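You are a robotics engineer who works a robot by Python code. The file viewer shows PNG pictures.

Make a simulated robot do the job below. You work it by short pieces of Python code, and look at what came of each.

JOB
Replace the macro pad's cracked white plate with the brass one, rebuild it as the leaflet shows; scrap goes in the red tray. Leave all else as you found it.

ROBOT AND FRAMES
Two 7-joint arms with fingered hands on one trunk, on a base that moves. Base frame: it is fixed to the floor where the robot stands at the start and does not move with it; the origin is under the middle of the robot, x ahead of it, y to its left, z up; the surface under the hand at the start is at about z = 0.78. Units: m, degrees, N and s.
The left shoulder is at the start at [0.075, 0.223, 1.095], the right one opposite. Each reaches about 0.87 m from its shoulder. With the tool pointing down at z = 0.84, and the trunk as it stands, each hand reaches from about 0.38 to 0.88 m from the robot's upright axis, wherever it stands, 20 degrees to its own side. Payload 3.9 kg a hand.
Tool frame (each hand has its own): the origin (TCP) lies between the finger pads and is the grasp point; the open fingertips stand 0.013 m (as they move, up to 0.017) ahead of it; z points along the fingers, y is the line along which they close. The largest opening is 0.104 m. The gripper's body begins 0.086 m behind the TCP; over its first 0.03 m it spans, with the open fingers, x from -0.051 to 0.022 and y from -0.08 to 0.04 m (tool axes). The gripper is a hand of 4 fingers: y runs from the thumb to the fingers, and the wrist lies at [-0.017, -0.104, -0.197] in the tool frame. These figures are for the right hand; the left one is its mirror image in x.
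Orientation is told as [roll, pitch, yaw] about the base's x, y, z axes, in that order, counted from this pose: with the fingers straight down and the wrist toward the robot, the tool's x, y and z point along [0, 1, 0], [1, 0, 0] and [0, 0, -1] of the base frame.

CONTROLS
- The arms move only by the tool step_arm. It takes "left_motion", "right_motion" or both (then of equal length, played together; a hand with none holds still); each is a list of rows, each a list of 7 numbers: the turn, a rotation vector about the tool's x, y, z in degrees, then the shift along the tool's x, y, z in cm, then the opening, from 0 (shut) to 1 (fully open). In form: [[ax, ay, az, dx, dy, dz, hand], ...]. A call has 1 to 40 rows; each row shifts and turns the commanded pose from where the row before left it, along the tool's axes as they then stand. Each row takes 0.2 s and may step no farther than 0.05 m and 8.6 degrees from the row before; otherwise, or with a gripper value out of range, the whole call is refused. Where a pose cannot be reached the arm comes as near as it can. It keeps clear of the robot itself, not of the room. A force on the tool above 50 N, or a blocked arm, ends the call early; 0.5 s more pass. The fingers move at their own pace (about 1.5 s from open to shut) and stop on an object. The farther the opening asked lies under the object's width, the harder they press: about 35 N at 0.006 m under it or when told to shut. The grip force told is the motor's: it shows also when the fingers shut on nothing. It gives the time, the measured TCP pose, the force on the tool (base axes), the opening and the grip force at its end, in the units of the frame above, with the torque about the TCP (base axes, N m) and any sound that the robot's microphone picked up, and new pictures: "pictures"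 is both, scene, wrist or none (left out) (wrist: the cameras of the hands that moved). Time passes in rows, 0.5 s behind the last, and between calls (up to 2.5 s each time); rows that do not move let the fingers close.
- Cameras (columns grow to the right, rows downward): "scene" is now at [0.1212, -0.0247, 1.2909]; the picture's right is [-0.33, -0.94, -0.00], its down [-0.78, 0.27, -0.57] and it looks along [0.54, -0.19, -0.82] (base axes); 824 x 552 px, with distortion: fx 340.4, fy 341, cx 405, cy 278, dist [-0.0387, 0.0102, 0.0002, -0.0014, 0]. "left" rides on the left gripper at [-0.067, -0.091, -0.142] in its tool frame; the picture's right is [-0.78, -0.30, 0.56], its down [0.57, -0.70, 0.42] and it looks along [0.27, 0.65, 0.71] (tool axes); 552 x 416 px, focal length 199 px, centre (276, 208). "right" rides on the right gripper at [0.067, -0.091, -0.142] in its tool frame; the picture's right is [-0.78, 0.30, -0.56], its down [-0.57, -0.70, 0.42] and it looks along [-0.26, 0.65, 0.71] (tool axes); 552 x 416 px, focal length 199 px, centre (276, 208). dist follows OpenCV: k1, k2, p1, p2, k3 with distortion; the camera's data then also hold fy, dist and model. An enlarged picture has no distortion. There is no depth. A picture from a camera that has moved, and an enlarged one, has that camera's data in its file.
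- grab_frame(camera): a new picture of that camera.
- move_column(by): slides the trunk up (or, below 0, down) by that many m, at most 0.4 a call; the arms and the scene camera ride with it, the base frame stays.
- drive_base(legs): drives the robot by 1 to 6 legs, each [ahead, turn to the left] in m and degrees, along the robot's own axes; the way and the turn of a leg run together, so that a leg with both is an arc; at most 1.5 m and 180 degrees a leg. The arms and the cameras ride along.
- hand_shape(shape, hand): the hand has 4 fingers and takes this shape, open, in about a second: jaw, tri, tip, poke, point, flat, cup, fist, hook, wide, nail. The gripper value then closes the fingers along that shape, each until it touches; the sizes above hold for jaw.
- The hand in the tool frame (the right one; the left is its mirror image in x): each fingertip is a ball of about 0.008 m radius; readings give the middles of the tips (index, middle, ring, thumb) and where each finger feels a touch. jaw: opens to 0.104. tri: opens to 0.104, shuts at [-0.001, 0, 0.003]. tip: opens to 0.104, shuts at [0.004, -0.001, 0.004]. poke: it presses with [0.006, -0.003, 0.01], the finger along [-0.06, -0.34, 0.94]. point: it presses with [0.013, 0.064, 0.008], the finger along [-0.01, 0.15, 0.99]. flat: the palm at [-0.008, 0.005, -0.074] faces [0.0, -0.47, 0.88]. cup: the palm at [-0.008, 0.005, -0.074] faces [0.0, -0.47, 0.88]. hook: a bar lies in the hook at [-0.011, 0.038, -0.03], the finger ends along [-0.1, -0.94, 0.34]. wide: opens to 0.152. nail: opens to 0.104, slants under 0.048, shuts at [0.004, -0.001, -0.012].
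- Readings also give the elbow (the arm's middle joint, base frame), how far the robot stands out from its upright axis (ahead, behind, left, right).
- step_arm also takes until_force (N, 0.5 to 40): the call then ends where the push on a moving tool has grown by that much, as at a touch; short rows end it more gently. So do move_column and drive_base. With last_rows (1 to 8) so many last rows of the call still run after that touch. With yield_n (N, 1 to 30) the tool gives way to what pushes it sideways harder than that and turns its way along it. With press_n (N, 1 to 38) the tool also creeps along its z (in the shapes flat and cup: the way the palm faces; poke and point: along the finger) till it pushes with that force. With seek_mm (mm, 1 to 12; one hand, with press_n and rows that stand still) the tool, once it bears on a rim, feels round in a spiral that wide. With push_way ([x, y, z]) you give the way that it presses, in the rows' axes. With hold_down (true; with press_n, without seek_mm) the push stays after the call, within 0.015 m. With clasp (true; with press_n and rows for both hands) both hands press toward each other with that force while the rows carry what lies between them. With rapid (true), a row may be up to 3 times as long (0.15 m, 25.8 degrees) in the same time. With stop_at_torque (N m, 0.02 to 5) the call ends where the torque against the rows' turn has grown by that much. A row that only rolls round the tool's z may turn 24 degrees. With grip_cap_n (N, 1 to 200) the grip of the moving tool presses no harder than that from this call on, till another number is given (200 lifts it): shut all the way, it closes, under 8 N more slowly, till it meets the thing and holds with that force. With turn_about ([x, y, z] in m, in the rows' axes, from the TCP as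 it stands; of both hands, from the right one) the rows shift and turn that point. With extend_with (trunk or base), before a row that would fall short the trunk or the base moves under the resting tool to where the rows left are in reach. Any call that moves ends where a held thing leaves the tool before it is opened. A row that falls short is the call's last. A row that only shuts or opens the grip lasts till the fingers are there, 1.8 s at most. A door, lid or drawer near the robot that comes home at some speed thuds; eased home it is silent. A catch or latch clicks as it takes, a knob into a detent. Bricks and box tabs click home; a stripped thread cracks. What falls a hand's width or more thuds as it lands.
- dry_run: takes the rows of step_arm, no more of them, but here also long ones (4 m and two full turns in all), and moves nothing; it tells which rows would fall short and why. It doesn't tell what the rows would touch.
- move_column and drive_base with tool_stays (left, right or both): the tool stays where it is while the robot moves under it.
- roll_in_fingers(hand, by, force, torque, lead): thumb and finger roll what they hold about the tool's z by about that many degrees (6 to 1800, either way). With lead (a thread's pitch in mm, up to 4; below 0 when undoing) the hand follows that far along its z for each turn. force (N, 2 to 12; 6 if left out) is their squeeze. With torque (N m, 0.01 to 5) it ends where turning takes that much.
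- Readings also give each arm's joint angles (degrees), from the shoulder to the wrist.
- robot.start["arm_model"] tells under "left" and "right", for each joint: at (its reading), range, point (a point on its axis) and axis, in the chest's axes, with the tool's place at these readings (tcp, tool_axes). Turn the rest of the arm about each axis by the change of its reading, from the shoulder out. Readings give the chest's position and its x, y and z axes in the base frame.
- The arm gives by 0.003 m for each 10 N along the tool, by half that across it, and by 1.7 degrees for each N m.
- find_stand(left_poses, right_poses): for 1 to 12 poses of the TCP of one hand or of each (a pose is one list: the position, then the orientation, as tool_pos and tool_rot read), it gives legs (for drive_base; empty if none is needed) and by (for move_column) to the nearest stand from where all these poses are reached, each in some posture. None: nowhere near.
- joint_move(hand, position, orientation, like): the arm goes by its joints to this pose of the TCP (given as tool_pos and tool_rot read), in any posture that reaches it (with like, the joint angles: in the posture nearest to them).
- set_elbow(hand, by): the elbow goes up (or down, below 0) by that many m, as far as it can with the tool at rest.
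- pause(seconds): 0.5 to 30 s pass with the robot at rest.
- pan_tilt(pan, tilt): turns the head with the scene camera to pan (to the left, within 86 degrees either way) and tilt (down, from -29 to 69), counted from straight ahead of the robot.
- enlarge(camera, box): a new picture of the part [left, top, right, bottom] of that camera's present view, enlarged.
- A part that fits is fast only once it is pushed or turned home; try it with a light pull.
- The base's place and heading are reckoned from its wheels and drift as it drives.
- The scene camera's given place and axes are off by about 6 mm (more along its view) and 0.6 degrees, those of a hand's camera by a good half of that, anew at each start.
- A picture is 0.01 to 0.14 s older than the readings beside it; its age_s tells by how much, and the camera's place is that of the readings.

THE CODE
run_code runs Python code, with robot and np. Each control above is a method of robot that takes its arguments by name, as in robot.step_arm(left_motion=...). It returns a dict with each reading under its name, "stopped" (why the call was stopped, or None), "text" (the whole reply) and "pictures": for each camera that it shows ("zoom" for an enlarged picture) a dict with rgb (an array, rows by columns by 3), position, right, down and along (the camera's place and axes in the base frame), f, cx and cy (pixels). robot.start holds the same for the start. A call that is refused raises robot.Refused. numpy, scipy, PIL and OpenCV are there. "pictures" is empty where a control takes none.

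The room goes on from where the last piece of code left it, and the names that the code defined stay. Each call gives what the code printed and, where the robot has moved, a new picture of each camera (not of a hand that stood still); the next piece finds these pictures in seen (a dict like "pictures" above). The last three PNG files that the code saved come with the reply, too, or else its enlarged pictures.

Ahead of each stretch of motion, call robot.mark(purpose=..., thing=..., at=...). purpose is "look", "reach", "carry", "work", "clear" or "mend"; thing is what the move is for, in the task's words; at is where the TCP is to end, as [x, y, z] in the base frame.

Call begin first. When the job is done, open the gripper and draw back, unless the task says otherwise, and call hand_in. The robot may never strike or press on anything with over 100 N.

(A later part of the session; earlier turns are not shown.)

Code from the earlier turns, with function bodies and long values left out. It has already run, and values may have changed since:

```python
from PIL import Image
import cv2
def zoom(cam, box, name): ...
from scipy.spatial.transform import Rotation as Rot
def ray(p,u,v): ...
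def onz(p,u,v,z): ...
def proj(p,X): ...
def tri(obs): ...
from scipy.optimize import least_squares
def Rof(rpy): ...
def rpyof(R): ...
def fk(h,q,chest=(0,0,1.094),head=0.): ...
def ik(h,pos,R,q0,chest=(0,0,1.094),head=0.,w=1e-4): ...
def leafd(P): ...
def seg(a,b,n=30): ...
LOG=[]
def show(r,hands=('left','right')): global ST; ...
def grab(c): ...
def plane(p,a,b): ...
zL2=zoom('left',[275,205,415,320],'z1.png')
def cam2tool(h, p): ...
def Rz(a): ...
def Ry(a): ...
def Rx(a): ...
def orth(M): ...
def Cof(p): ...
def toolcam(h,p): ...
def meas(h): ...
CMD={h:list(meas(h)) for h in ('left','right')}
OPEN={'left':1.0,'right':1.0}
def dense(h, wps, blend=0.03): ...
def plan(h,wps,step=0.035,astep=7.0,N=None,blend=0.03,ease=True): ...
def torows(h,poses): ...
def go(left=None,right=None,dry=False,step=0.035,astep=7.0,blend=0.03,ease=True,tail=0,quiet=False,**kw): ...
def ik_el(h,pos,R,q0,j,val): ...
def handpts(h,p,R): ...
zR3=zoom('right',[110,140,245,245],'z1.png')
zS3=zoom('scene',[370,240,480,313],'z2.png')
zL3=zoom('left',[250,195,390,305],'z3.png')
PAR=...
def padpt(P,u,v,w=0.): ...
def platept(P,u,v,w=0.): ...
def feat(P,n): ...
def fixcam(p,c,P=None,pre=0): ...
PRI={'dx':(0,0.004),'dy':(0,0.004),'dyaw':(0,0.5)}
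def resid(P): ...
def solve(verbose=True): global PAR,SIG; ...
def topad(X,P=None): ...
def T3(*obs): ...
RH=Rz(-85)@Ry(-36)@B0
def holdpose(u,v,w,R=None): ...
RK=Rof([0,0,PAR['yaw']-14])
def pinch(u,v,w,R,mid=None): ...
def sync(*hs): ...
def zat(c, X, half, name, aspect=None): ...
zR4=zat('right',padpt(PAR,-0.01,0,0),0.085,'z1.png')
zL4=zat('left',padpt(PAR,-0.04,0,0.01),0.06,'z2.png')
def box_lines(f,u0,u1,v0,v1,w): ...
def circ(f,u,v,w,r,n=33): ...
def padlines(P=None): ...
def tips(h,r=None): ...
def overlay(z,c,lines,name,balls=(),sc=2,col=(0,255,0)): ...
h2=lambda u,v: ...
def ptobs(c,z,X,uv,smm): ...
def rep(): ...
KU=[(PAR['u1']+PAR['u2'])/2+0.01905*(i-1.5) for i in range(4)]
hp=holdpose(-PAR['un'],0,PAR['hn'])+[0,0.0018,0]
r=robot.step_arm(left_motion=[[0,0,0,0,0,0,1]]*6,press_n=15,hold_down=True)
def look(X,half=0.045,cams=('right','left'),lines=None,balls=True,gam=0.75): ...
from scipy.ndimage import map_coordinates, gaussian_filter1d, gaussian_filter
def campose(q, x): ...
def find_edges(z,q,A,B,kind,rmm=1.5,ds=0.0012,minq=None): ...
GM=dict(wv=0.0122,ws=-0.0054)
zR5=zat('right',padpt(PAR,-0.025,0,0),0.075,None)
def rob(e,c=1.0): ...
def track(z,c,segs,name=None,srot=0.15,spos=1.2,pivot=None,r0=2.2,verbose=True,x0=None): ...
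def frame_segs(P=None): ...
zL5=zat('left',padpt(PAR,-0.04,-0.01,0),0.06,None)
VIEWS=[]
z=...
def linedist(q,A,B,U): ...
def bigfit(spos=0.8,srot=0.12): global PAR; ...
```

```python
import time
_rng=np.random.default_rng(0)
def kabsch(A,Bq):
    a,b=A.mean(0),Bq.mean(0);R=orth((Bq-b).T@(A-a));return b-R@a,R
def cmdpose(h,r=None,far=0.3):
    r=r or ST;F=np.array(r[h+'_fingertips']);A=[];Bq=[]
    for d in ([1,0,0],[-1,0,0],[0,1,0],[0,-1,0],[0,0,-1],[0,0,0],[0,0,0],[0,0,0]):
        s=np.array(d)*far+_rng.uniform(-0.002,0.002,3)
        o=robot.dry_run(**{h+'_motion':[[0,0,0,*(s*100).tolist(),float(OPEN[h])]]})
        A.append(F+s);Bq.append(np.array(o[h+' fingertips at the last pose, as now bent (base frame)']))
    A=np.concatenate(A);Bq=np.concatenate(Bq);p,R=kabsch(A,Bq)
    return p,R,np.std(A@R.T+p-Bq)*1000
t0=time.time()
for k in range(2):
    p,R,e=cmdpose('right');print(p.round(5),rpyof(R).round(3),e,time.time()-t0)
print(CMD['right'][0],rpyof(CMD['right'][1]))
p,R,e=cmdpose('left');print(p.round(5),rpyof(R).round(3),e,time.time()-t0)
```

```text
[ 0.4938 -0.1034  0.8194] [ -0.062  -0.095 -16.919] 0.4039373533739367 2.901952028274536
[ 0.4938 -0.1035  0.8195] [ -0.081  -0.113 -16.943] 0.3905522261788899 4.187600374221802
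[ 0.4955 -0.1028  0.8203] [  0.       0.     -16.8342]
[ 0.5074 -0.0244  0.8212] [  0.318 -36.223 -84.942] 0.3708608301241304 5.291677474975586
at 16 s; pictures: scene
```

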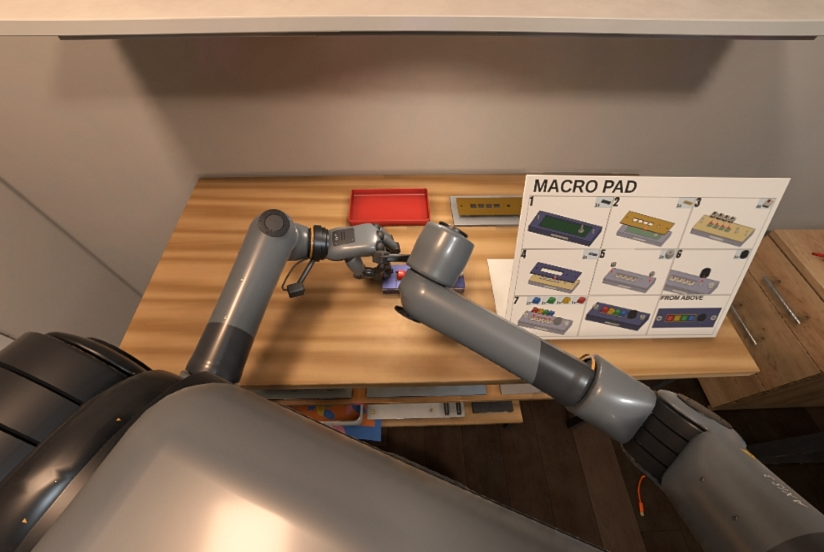

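```python
def sync(*hs):
    for h in hs or ('left','right'):
        p,R,e=cmdpose(h);CMD[h]=[p,R]
def go(left=None,right=None,dry=False,step=0.035,astep=7.0,blend=0.03,ease=True,tail=0,quiet=False,**kw):
    W={h:w for h,w in (('left',left),('right',right)) if w is not None}
    N=max(plan(h,w,step,astep,None,blend,ease) for h,w in W.items())
    PS={h:plan(h,w,step,astep,N,blend,ease) for h,w in W.items()}
    for h in PS: PS[h]+= [PS[h][-1]]*tail
    args={h+'_motion':torows(h,PS[h]) for h in PS}
    if dry:
        r=robot.dry_run(**args);print(N,r['text'].split('\n')[0]);return r
    r=robot.step_arm(**args,**kw)
    show(r,tuple(PS))
    for h in PS:
        OPEN[h]=PS[h][-1][2];sync(h);m=meas(h)
        LOG.append((h,r['clock'],CMD[h][0].copy(),m[0],np.array(r[h+'_tool_pos'])))
        print(' ',h,'cmd-aim',((CMD[h][0]-PS[h][-1][0])*1000).round(1),'cam-cmd',((m[0]-CMD[h][0])*1000).round(1),'read-cmd',((np.array(r[h+'_tool_pos'])-CMD[h][0])*1000).round(1),'rot cam-cmd',Rot.from_matrix(m[1]@CMD[h][1].T).as_rotvec(degrees=True).round(2))
    return r
def show(r,hands=('left','right')):
    global ST
    ST=r
    s=f"t={r['clock']} stopped={r['stopped']}"
    for h in hands:
        s+=f"\n {h}: pos {r[h+'_tool_pos']} rot {r[h+'_tool_rot']} F {r[h+'_wrist_force']} T {r[h+'_torque']} w {r[h+'_gripper_width']} gf {r[h+'_grasp_force']} tips {r[h+'_fingertips'][0]} {r[h+'_fingertips'][3]}"
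    known=set(robot.start.keys())
    ex={k:v for k,v in r.items() if k not in known and 'joints allow' not in k}
    if ex: s+=f"\n extra {ex}"
    print(s)
def grip(h,o,n=3,**kw):
    r=robot.step_arm(**{h+'_motion':[[0,0,0,0,0,0,float(o)]]*n},**kw);OPEN[h]=o;show(r,(h,));return r
KU=[(PAR['u1']+PAR['u2'])/2+0.01905*(i-1.5) for i in range(4)]
RK=Rof([0,0,PAR['yaw']-14])
sync('right')
G=pinch(KU[3],0,0.009,RK)
robot.mark(purpose='reach',thing='blue keycap',at=G.tolist())
r=go(right=[(G,RK,0.26)],step=0.004)
r=grip('right',0.0,4,grip_cap_n=15)
print(r['right_fingertips'])
Z=look(padpt(PAR,KU[3],0,0.006),0.035,('right','left'))
```

```text
t=17.6 stopped=None
 right: pos [0.4945, -0.1023, 0.818] rot [0.4, -0.4, -16.7] F [0.6, -0.7, 3.0] T [0.05, 0.02, 0.02] w 0.0236 gf 0.0 tips [0.0098, 0.0214, 0.0039] [0.0, -0.0223, 0.0034]
 extra {'left_still pressing with': 15, 'left_touch': [[-0.0063, 0.0057, 0.0073], None, None, None]}
  right cmd-aim [-0.5 -0.2  0. ] cam-cmd [ 0.2 -0.6  2.3] read-cmd [-0.8  0.7  2.6] rot cam-cmd [ 0.18 -0.28 -0.03]
t=19.3 stopped=None
 right: pos [0.4946, -0.1018, 0.8184] rot [0.4, -0.4, -16.7] F [-0.1, -0.1, 7.0] T [0.06, -0.02, 0.0] w 0.0017 gf 7.7 tips [0.0084, 0.0086, 0.0043] [-0.0008, -0.0103, 0.0033]
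 extra {'left_mean force': [0.26, -0.72, 14.2], 'left_still pressing with': 15, 'right_mean force': [-0.46, 0.12, 4.85]}
[[0.0084, 0.0086, 0.0043], [-0.0112, -0.0027, -0.046], [-0.0304, -0.0068, -0.054], [-0.0008, -0.0103, 0.0033]]
at 20 s; pictures: scene, right, left, z1.png, z2.png
```

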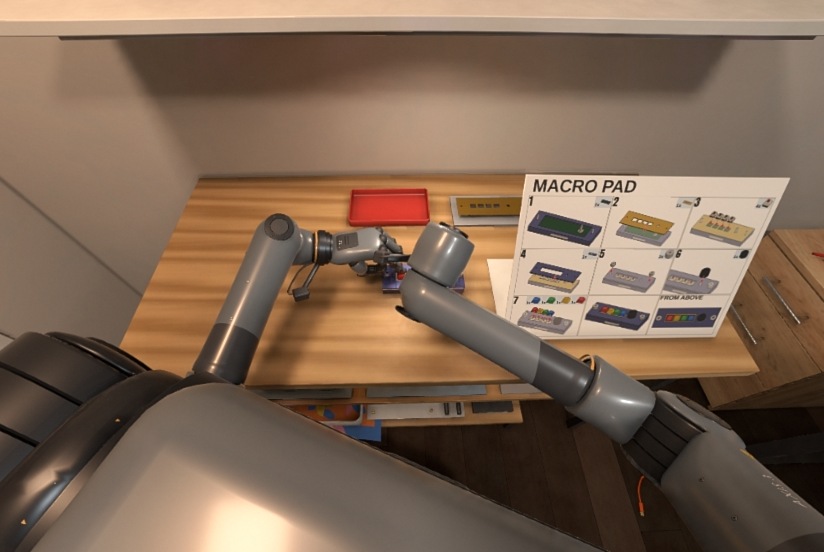

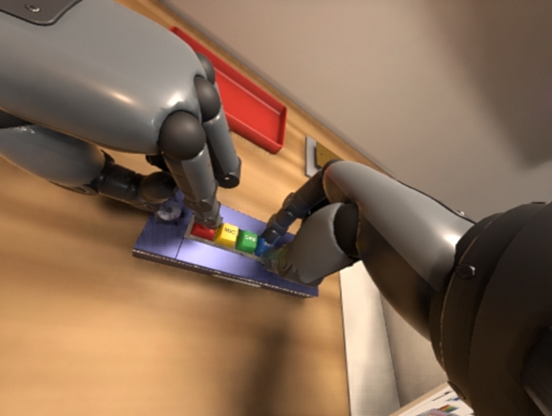

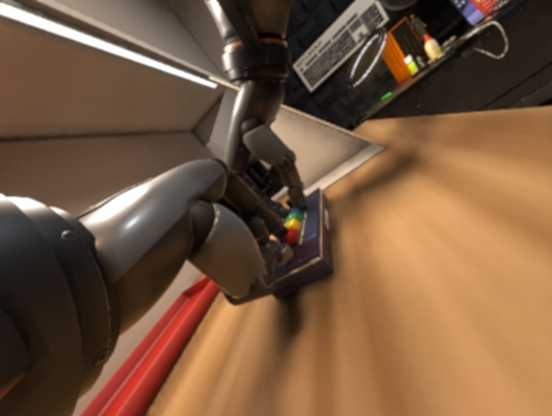

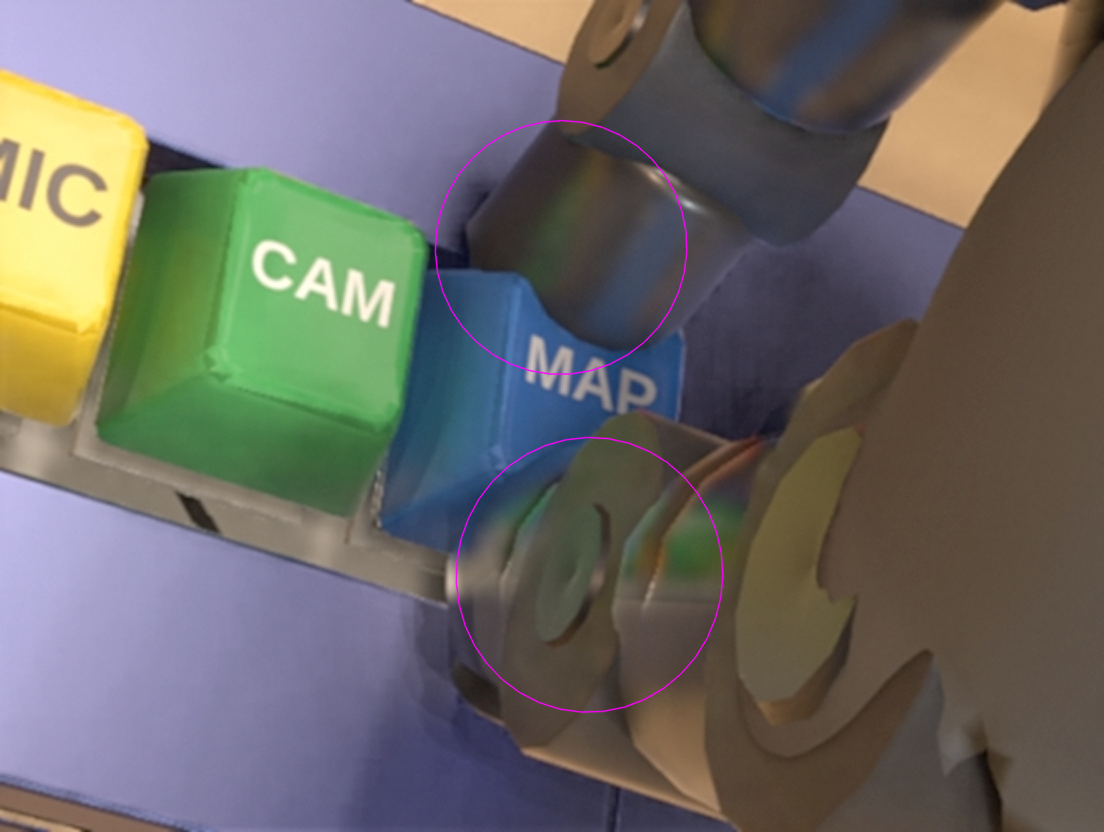

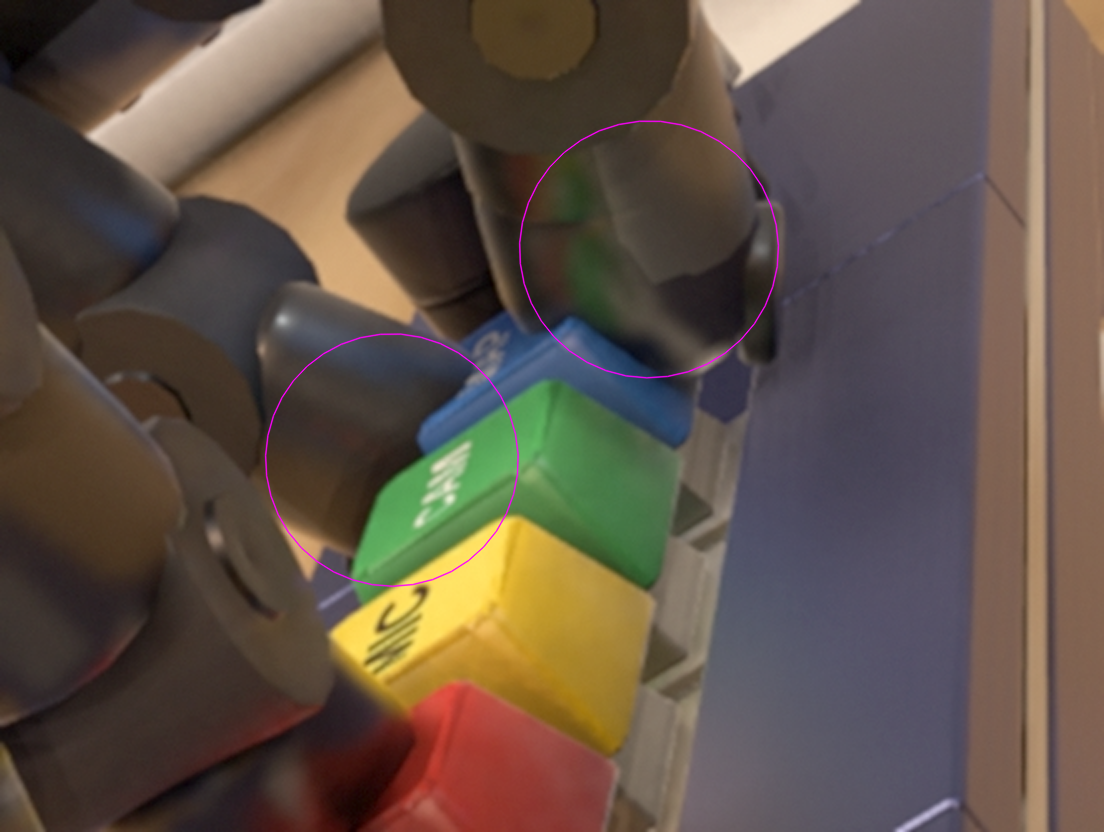

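```python
show(ST);print(ST['text'])
z=zat('right',padpt(PAR,-0.025,0,0),0.075,None)
sg=frame_segs();x,q,Es=track(z,'right',[sg[i] for i in (0,1,2,4,5,7,8,10)],'z1.png',pivot=padpt(PAR,0,0))
z=zat('left',padpt(PAR,-0.04,-0.01,0),0.06,None)
x,q,Es=track(z,'left',[sg[i] for i in (2,4,6,8,10)],'z2.png',pivot=padpt(PAR,0,0))
z=zat('scene',padpt(PAR,-0.06,0,0),0.05,None);overlay(z,'scene',padlines(),'z3.png',sc=1)
print(topad(tips('right')[0]),topad(tips('right')[3]),topad(tips('left')[0]))
```

```text
t=19.3 stopped=None
 left: pos [0.507, -0.0305, 0.8154] rot [0.5, -37.2, -85.1] F [0.5, -0.7, 14.0] T [-0.16, 0.1, -0.01] w 0.0002 gf 0.1 tips [-0.0073, 0.0112, 0.0059] [-0.0075, -0.0023, -0.0401]
 right: pos [0.4946, -0.1018, 0.8184] rot [0.4, -0.4, -16.7] F [-0.1, -0.1, 7.0] T [0.06, -0.02, 0.0] w 0.0017 gf 7.7 tips [0.0084, 0.0086, 0.0043] [-0.0008, -0.0103, 0.0033]
 extra {'left_mean force': [0.26, -0.72, 14.2], 'left_still pressing with': 15, 'right_mean force': [-0.46, 0.12, 4.85]}
clock: 19.3
left_tool_pos: [0.507, -0.0305, 0.8154]
left_tool_rot: [0.5, -37.2, -85.1]
left_wrist_force: [0.5, -0.7, 14.0]
left_mean force: [0.26, -0.72, 14.2]
left_still pressing with: 15
left_torque: [-0.16, 0.1, -0.01]
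left_gripper_width: 0.0002
left_grasp_force: 0.1
left_shape: poke
left_fingertips: [[-0.0073, 0.0112, 0.0059], [0.0105, -0.0041, -0.0444], [0.0297, -0.0075, -0.0535], [-0.0075, -0.0023, -0.0401]]
left_joint angles: [-10.1, 16.9, 10.6, 112.8, 85.9, -70.7, -67.5]
left_elbow: [0.1683, 0.263, 0.9014]
right_tool_pos: [0.4946, -0.1018, 0.8184]
right_tool_rot: [0.4, -0.4, -16.7]
right_wrist_force: [-0.1, -0.1, 7.0]
right_mean force: [-0.46, 0.12, 4.85]
right_torque: [0.06, -0.02, 0.0]
right_gripper_width: 0.0017
right_grasp_force: 7.7
right_shape: tip
right_fingertips: [[0.0084, 0.0086, 0.0043], [-0.0112, -0.0027, -0.046], [-0.0304, -0.0068, -0.054], [-0.0008, -0.0103, 0.0033]]
right_joint angles: [41.9, 11.6, -68.6, 95.4, 7.5, -83.3, 72.5]
right_elbow: [0.1404, -0.3277, 0.9685]
right joints allow a turn about the tool's z of: [50.0, -150.0]
trunk travel left (down, up): [-0.627, 0.313]
robot x, y, heading: [-0.0164, 0.0025, -26.3]
stands out: [0.546, 0.235, 0.437, 0.301]
chest position: [-0.0148, 0.0024, 1.1747]
chest axes: [[0.8968, -0.4425, 0.002], [0.4425, 0.8968, 0.0007], [-0.0021, 0.0003, 1.0]]
head pan, tilt: [21.9, 56.0]
right shift [-0.31  0.04 -0.41] +- [0.16 0.08 0.4 ] turn [-0.02  0.03  0.14] | 49:0.08 62:0.12 17:-0.03 14:0.06 3:-0.84 - 44:-0.11 137:-0.05
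left shift [-0.52  0.91 -0.4 ] +- [0.22 0.73 0.27] turn [-0.1  -0.01  0.04] | 31:-0.09 14:0.05 8:0.01 47:-0.01 128:0.02
[ 9.8092  9.6229 10.313 ] [ 14.1007 -10.9606  11.1795] [-43.4516   4.0411  12.914 ]
at 20 s; pictures: z1.png, z2.png, z3.png
```

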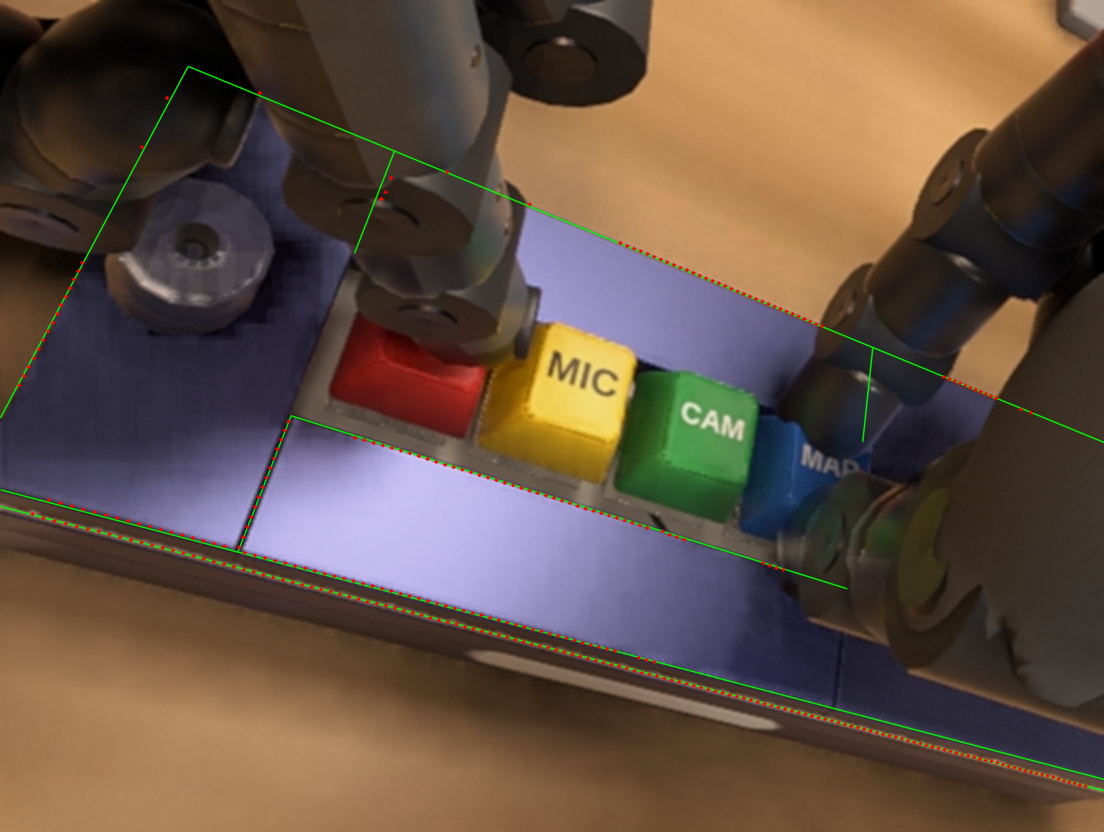

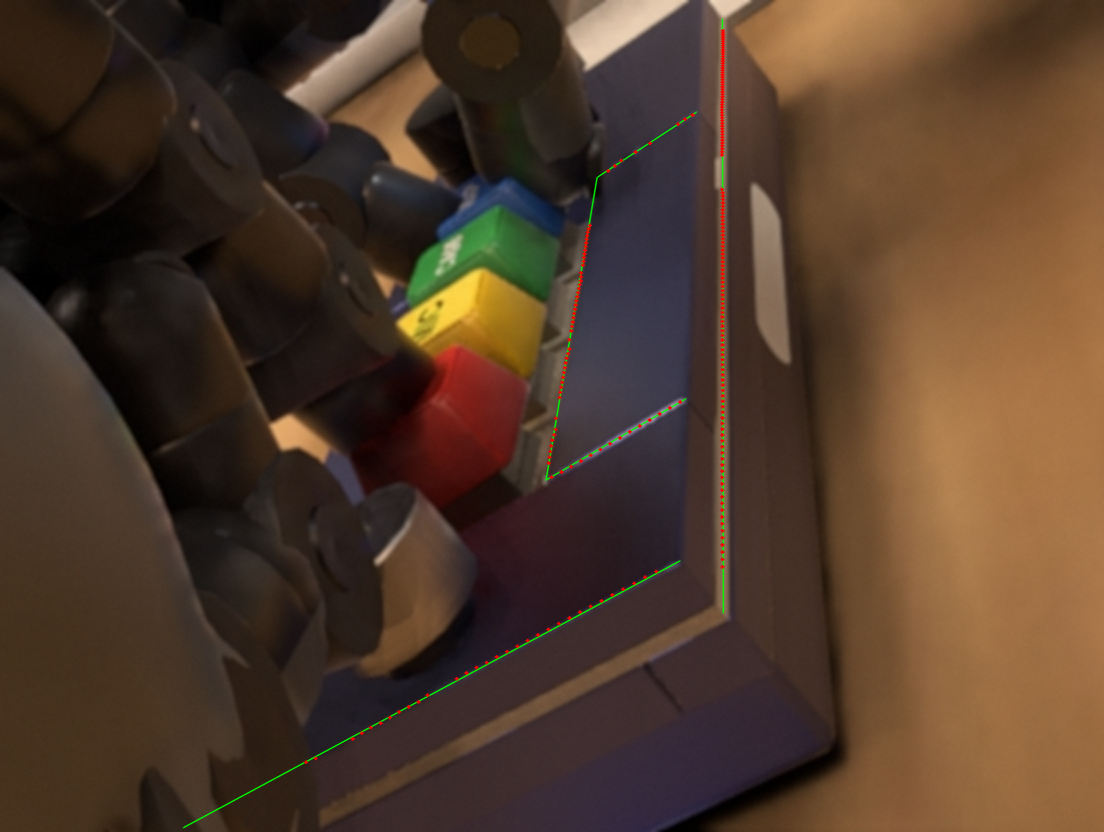

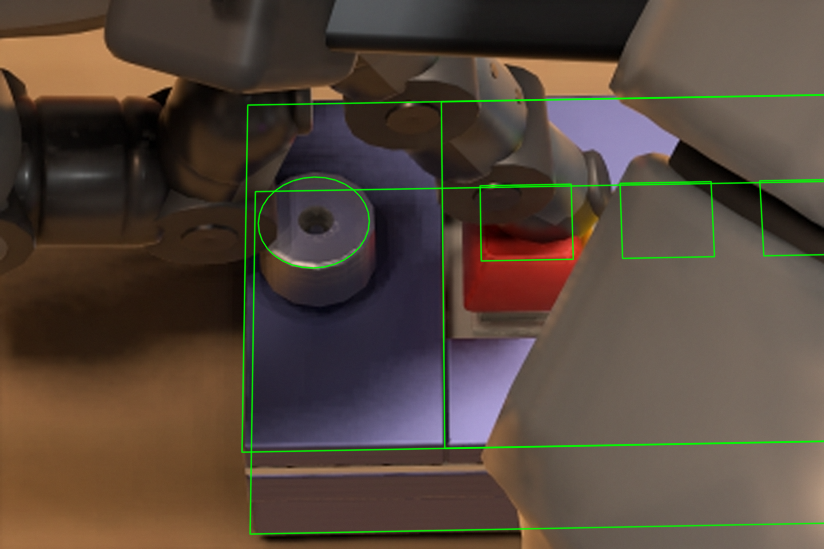

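```python
ref_blue=zat('right',padpt(PAR,KU[3],0,0.006),0.035,None)
sync('right');TEACH={'blue':(CMD['right'][0].copy(),CMD['right'][1].copy())}
robot.mark(purpose='work',thing='blue keycap',at=(CMD['right'][0]+[0,0,0.007]).tolist())
r=go(right=[(CMD['right'][0]+[0,0,0.007],None)],step=0.002,tail=2)
show(r,('left',))
Z=look(padpt(PAR,KU[3],0,0.008),0.04,('right','left'))
```

```text
t=21.6 stopped=None
 right: pos [0.4949, -0.1032, 0.8243] rot [0.1, 0.1, -16.7] F [0.1, 2.0, 1.7] T [0.02, -0.02, 0.07] w 0.0012 gf 15.2 tips [0.007, 0.0042, 0.0028] [-0.0011, -0.0045, 0.0008]
 extra {'left_mean force': [1.5, -9.38, 19.73], 'left_still pressing with': 15, 'left_touch': [[-0.0072, 0.0035, 0.0053], None, None, None], 'right_mean force': [0.98, 2.06, 2.09], 'right_touch': [[0.0034, 0.0053, 0.0079], None, None, [0.0025, -0.0049, 0.008]]}
  right cmd-aim [ 0.2  0.9 -1.6] cam-cmd [-1.4 -1.2  2. ] read-cmd [-0.8 -0.4  2.2] rot cam-cmd [-0.   -0.02  0.01]
t=21.6 stopped=None
 left: pos [0.5077, -0.0354, 0.818] rot [0.6, -37.4, -85.1] F [1.2, -9.4, 20.1] T [-0.17, 0.11, 0.07] w 0.0002 gf 0.0 tips [-0.0062, 0.0038, 0.0034] [-0.0075, -0.0023, -0.0401]
 extra {'left_mean force': [1.5, -9.38, 19.73], 'left_still pressing with': 15, 'left_touch': [[-0.0072, 0.0035, 0.0053], None, None, None], 'right_mean force': [0.98, 2.06, 2.09], 'right_touch': [[0.0034, 0.0053, 0.0079], None, None, [0.0025, -0.0049, 0.008]]}
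at 22 s; pictures: scene, right, left, z1.png, z2.png
```

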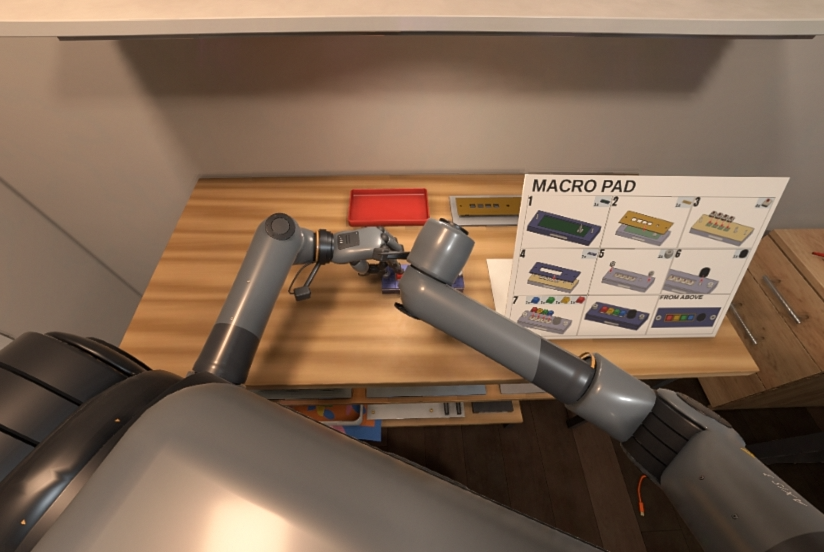

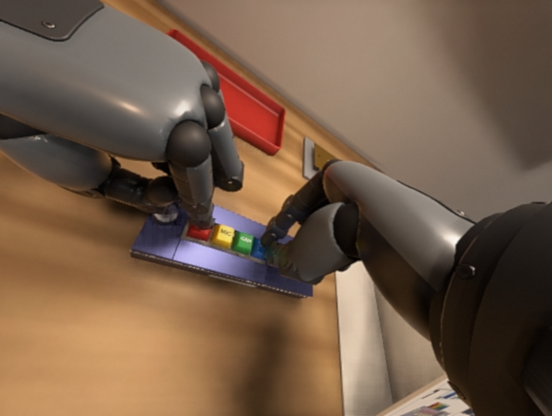

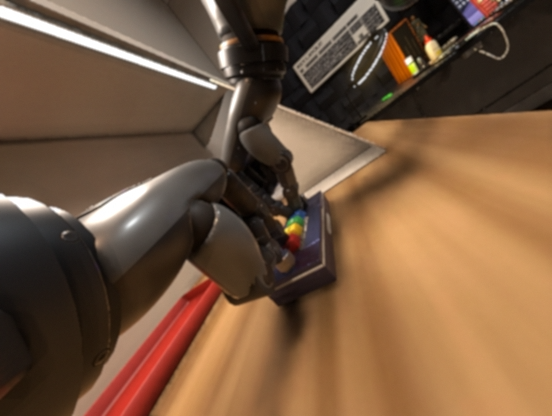

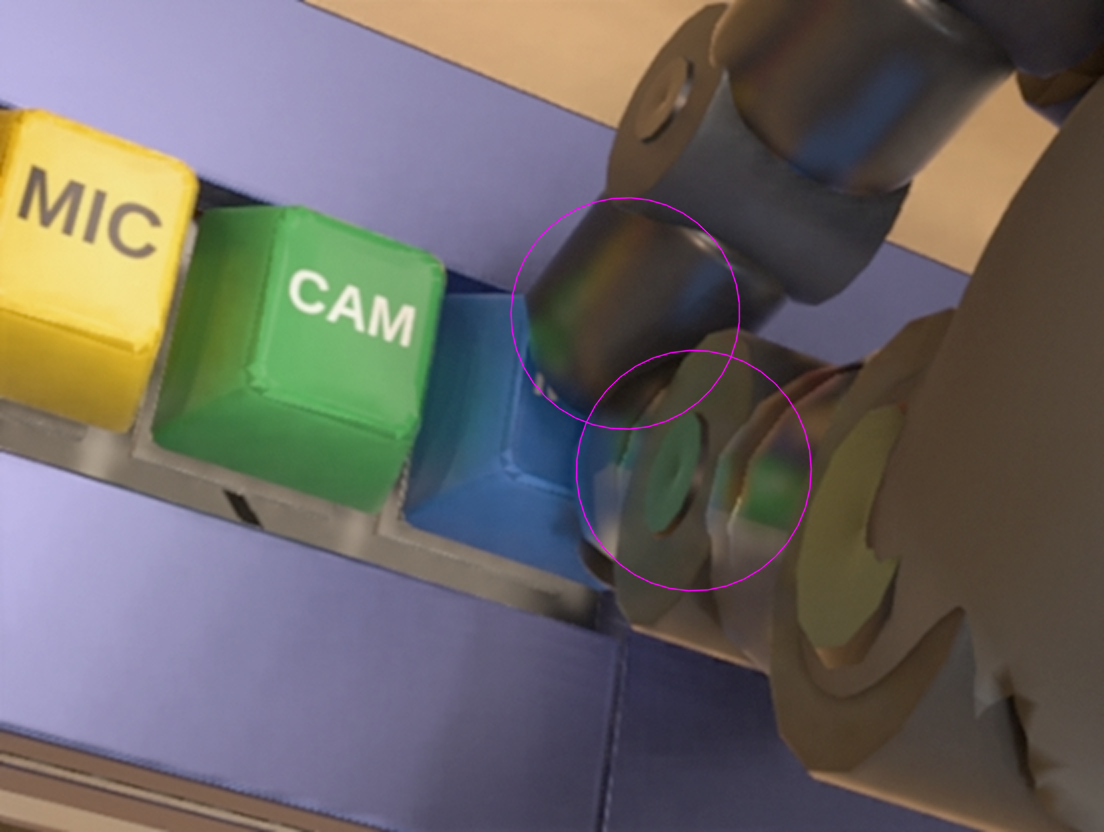

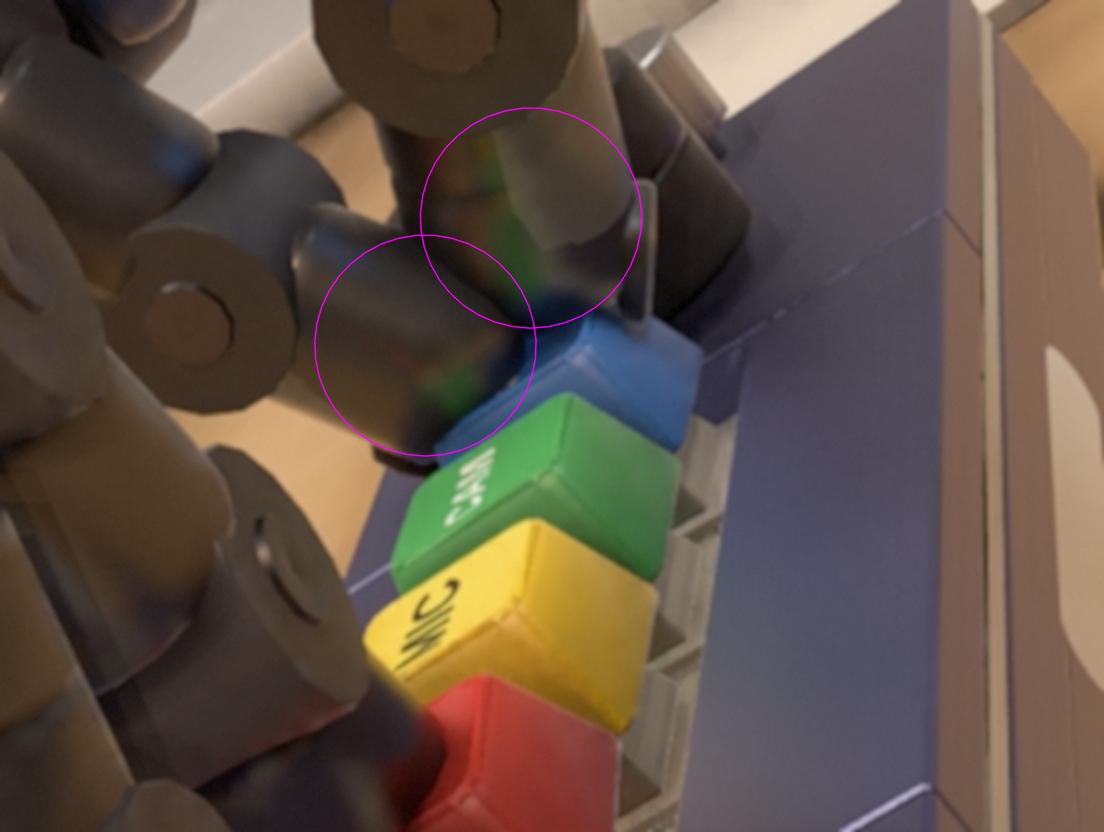

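```python
sg=frame_segs()
z=zat('right',padpt(PAR,-0.025,0,0),0.075,None)
x,q,Es=track(z,'right',[sg[i] for i in (0,1,2,4,7,8,10)],'z1.png',pivot=padpt(PAR,0,0),spos=3,srot=1,r0=3)
z=zat('left',padpt(PAR,-0.045,0,0.008),0.035,None);t=tips('left');zz=dict(z);zz['rgb']=((z['rgb']/255.)**0.6*255).astype(np.uint8);overlay(zz,'left',padlines(),'z2.png',[t[0],t[3]])
z=zat('scene',padpt(PAR,-0.06,0,0),0.05,None);overlay(z,'scene',padlines(),'z3.png',[t[0],t[3]],sc=1)
print(topad(tips('right')[0]),topad(tips('right')[3]),topad(t[0]),topad(t[3]))
```

```text
right shift [ 0.83  0.84 -2.26] +- [0.26 0.08 0.61] turn [ 1.19 -0.68  0.58] | 46:-0.09 69:0.10 19:0.00 14:0.06 5:-1.17 49:-0.12 131:0.05
[11.982   4.2112 18.1782] [17.745  -6.1844 20.1834] [-47.1909   3.4158  15.1442] [-77.9551  -2.3898  45.9826]
at 22 s; pictures: z1.png, z2.png, z3.png
```

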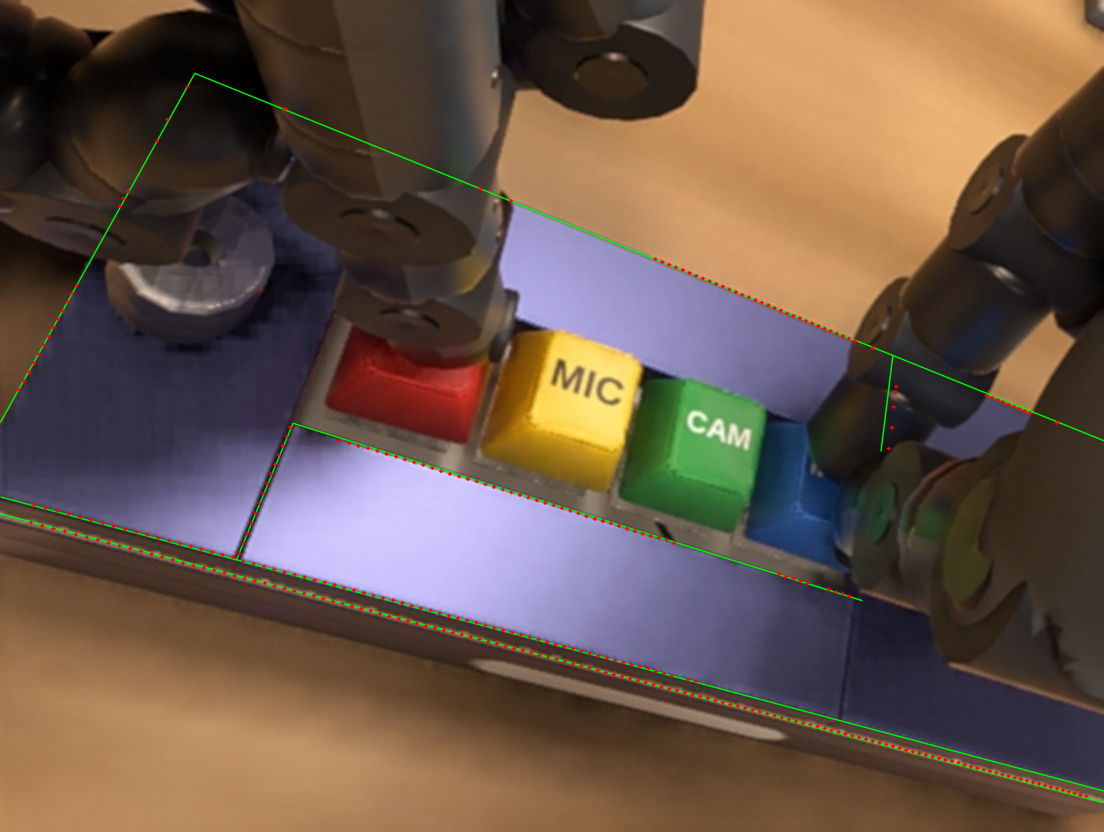

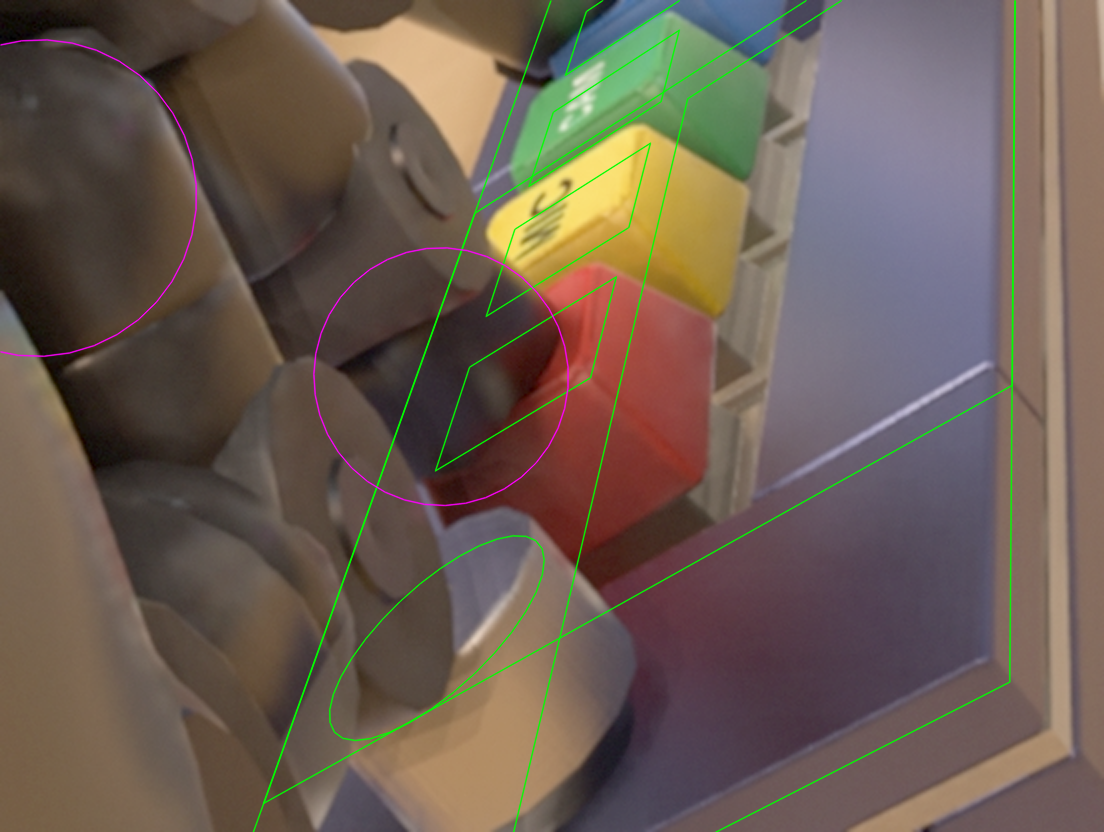

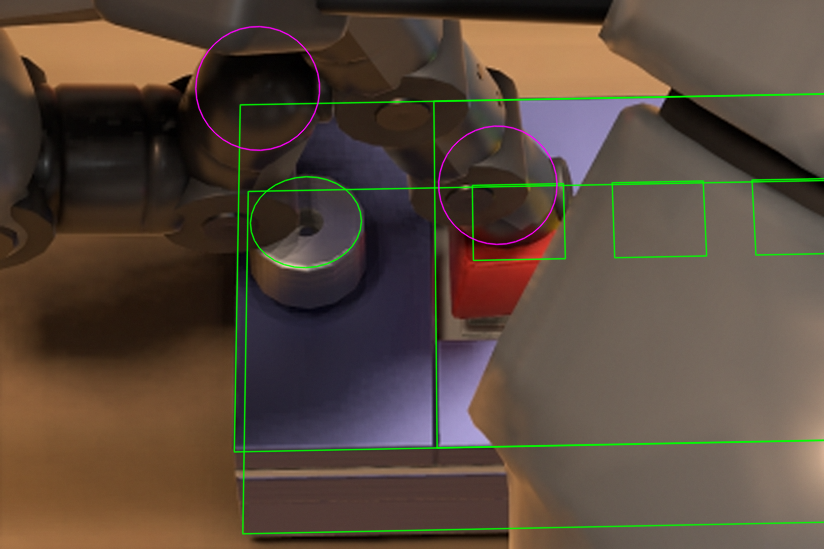

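```python
sync()
print(CMD['left'][0],meas('left')[0])
robot.mark(purpose='mend',thing='blue keycap',at=(CMD['right'][0]+[0,0,0.016]).tolist())
pl=meas('left')[0]
r=go(left=[(np.array([CMD['left'][0][0],pl[1]+0.002,pl[2]+0.008]),None),(pl+[0,0.035,0.028],RH)],right=[(CMD['right'][0]+[0,0,0.016],None,0.3)],step=0.009)
r=robot.hand_shape(shape='nail',hand='right');OPEN['right']=1.0;show(r);print(r['right_fingertips'])
Z=look(padpt(PAR,KU[3],0,0.03),0.09,('right','left'))
```

```text
[ 0.5086 -0.0282  0.8074] [ 0.508  -0.0337  0.8187]
t=23.7 stopped=None
 left: pos [0.508, 0.0009, 0.8472] rot [0.4, -36.3, -85.0] F [-0.8, 0.2, 0.6] T [0.01, -0.02, -0.01] w 0.0002 gf 0.1 tips [-0.007, -0.0007, 0.0033] [-0.0055, -0.0047, -0.0393]
 right: pos [0.4954, -0.1034, 0.8387] rot [0.0, 0.1, -16.7] F [0.0, 0.9, -0.4] T [0.01, -0.03, -0.02] w 0.0296 gf 0.1 tips [0.0091, 0.0224, 0.0034] [-0.0007, -0.0241, 0.0027]
  left cmd-aim [-0.2 -0.1  0.4] cam-cmd [ 1.2 -0.9 -2.6] read-cmd [ 0.1 -0.3  0.1] rot cam-cmd [-0.25 -0.34  0.21]
  right cmd-aim [ 0.1 -0.3 -0.1] cam-cmd [ 0.4 -0.4  2.7] read-cmd [-0.4 -0.4  0.5] rot cam-cmd [ 0.   -0.02 -0.08]
t=24.6 stopped=None
 left: pos [0.5082, 0.0008, 0.847] rot [0.3, -36.3, -85.1] F [0.1, 0.0, -0.8] T [0.0, 0.01, -0.02] w 0.0002 gf 0.1 tips [-0.007, -0.0007, 0.0033] [-0.0055, -0.0047, -0.0393]
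 right: pos [0.4953, -0.1033, 0.8383] rot [0.0, 0.1, -16.7] F [-0.9, 0.1, 0.2] T [-0.01, 0.01, -0.03] w 0.091 gf 0.0 tips [0.0125, 0.0578, 0.003] [0.0009, -0.06, 0.0009]
[[0.0125, 0.0578, 0.003], [-0.0109, -0.0031, -0.0466], [-0.0301, -0.007, -0.0535], [0.0009, -0.06, 0.0009]]
at 25 s; pictures: scene, right, left, z1.png, z2.png
```

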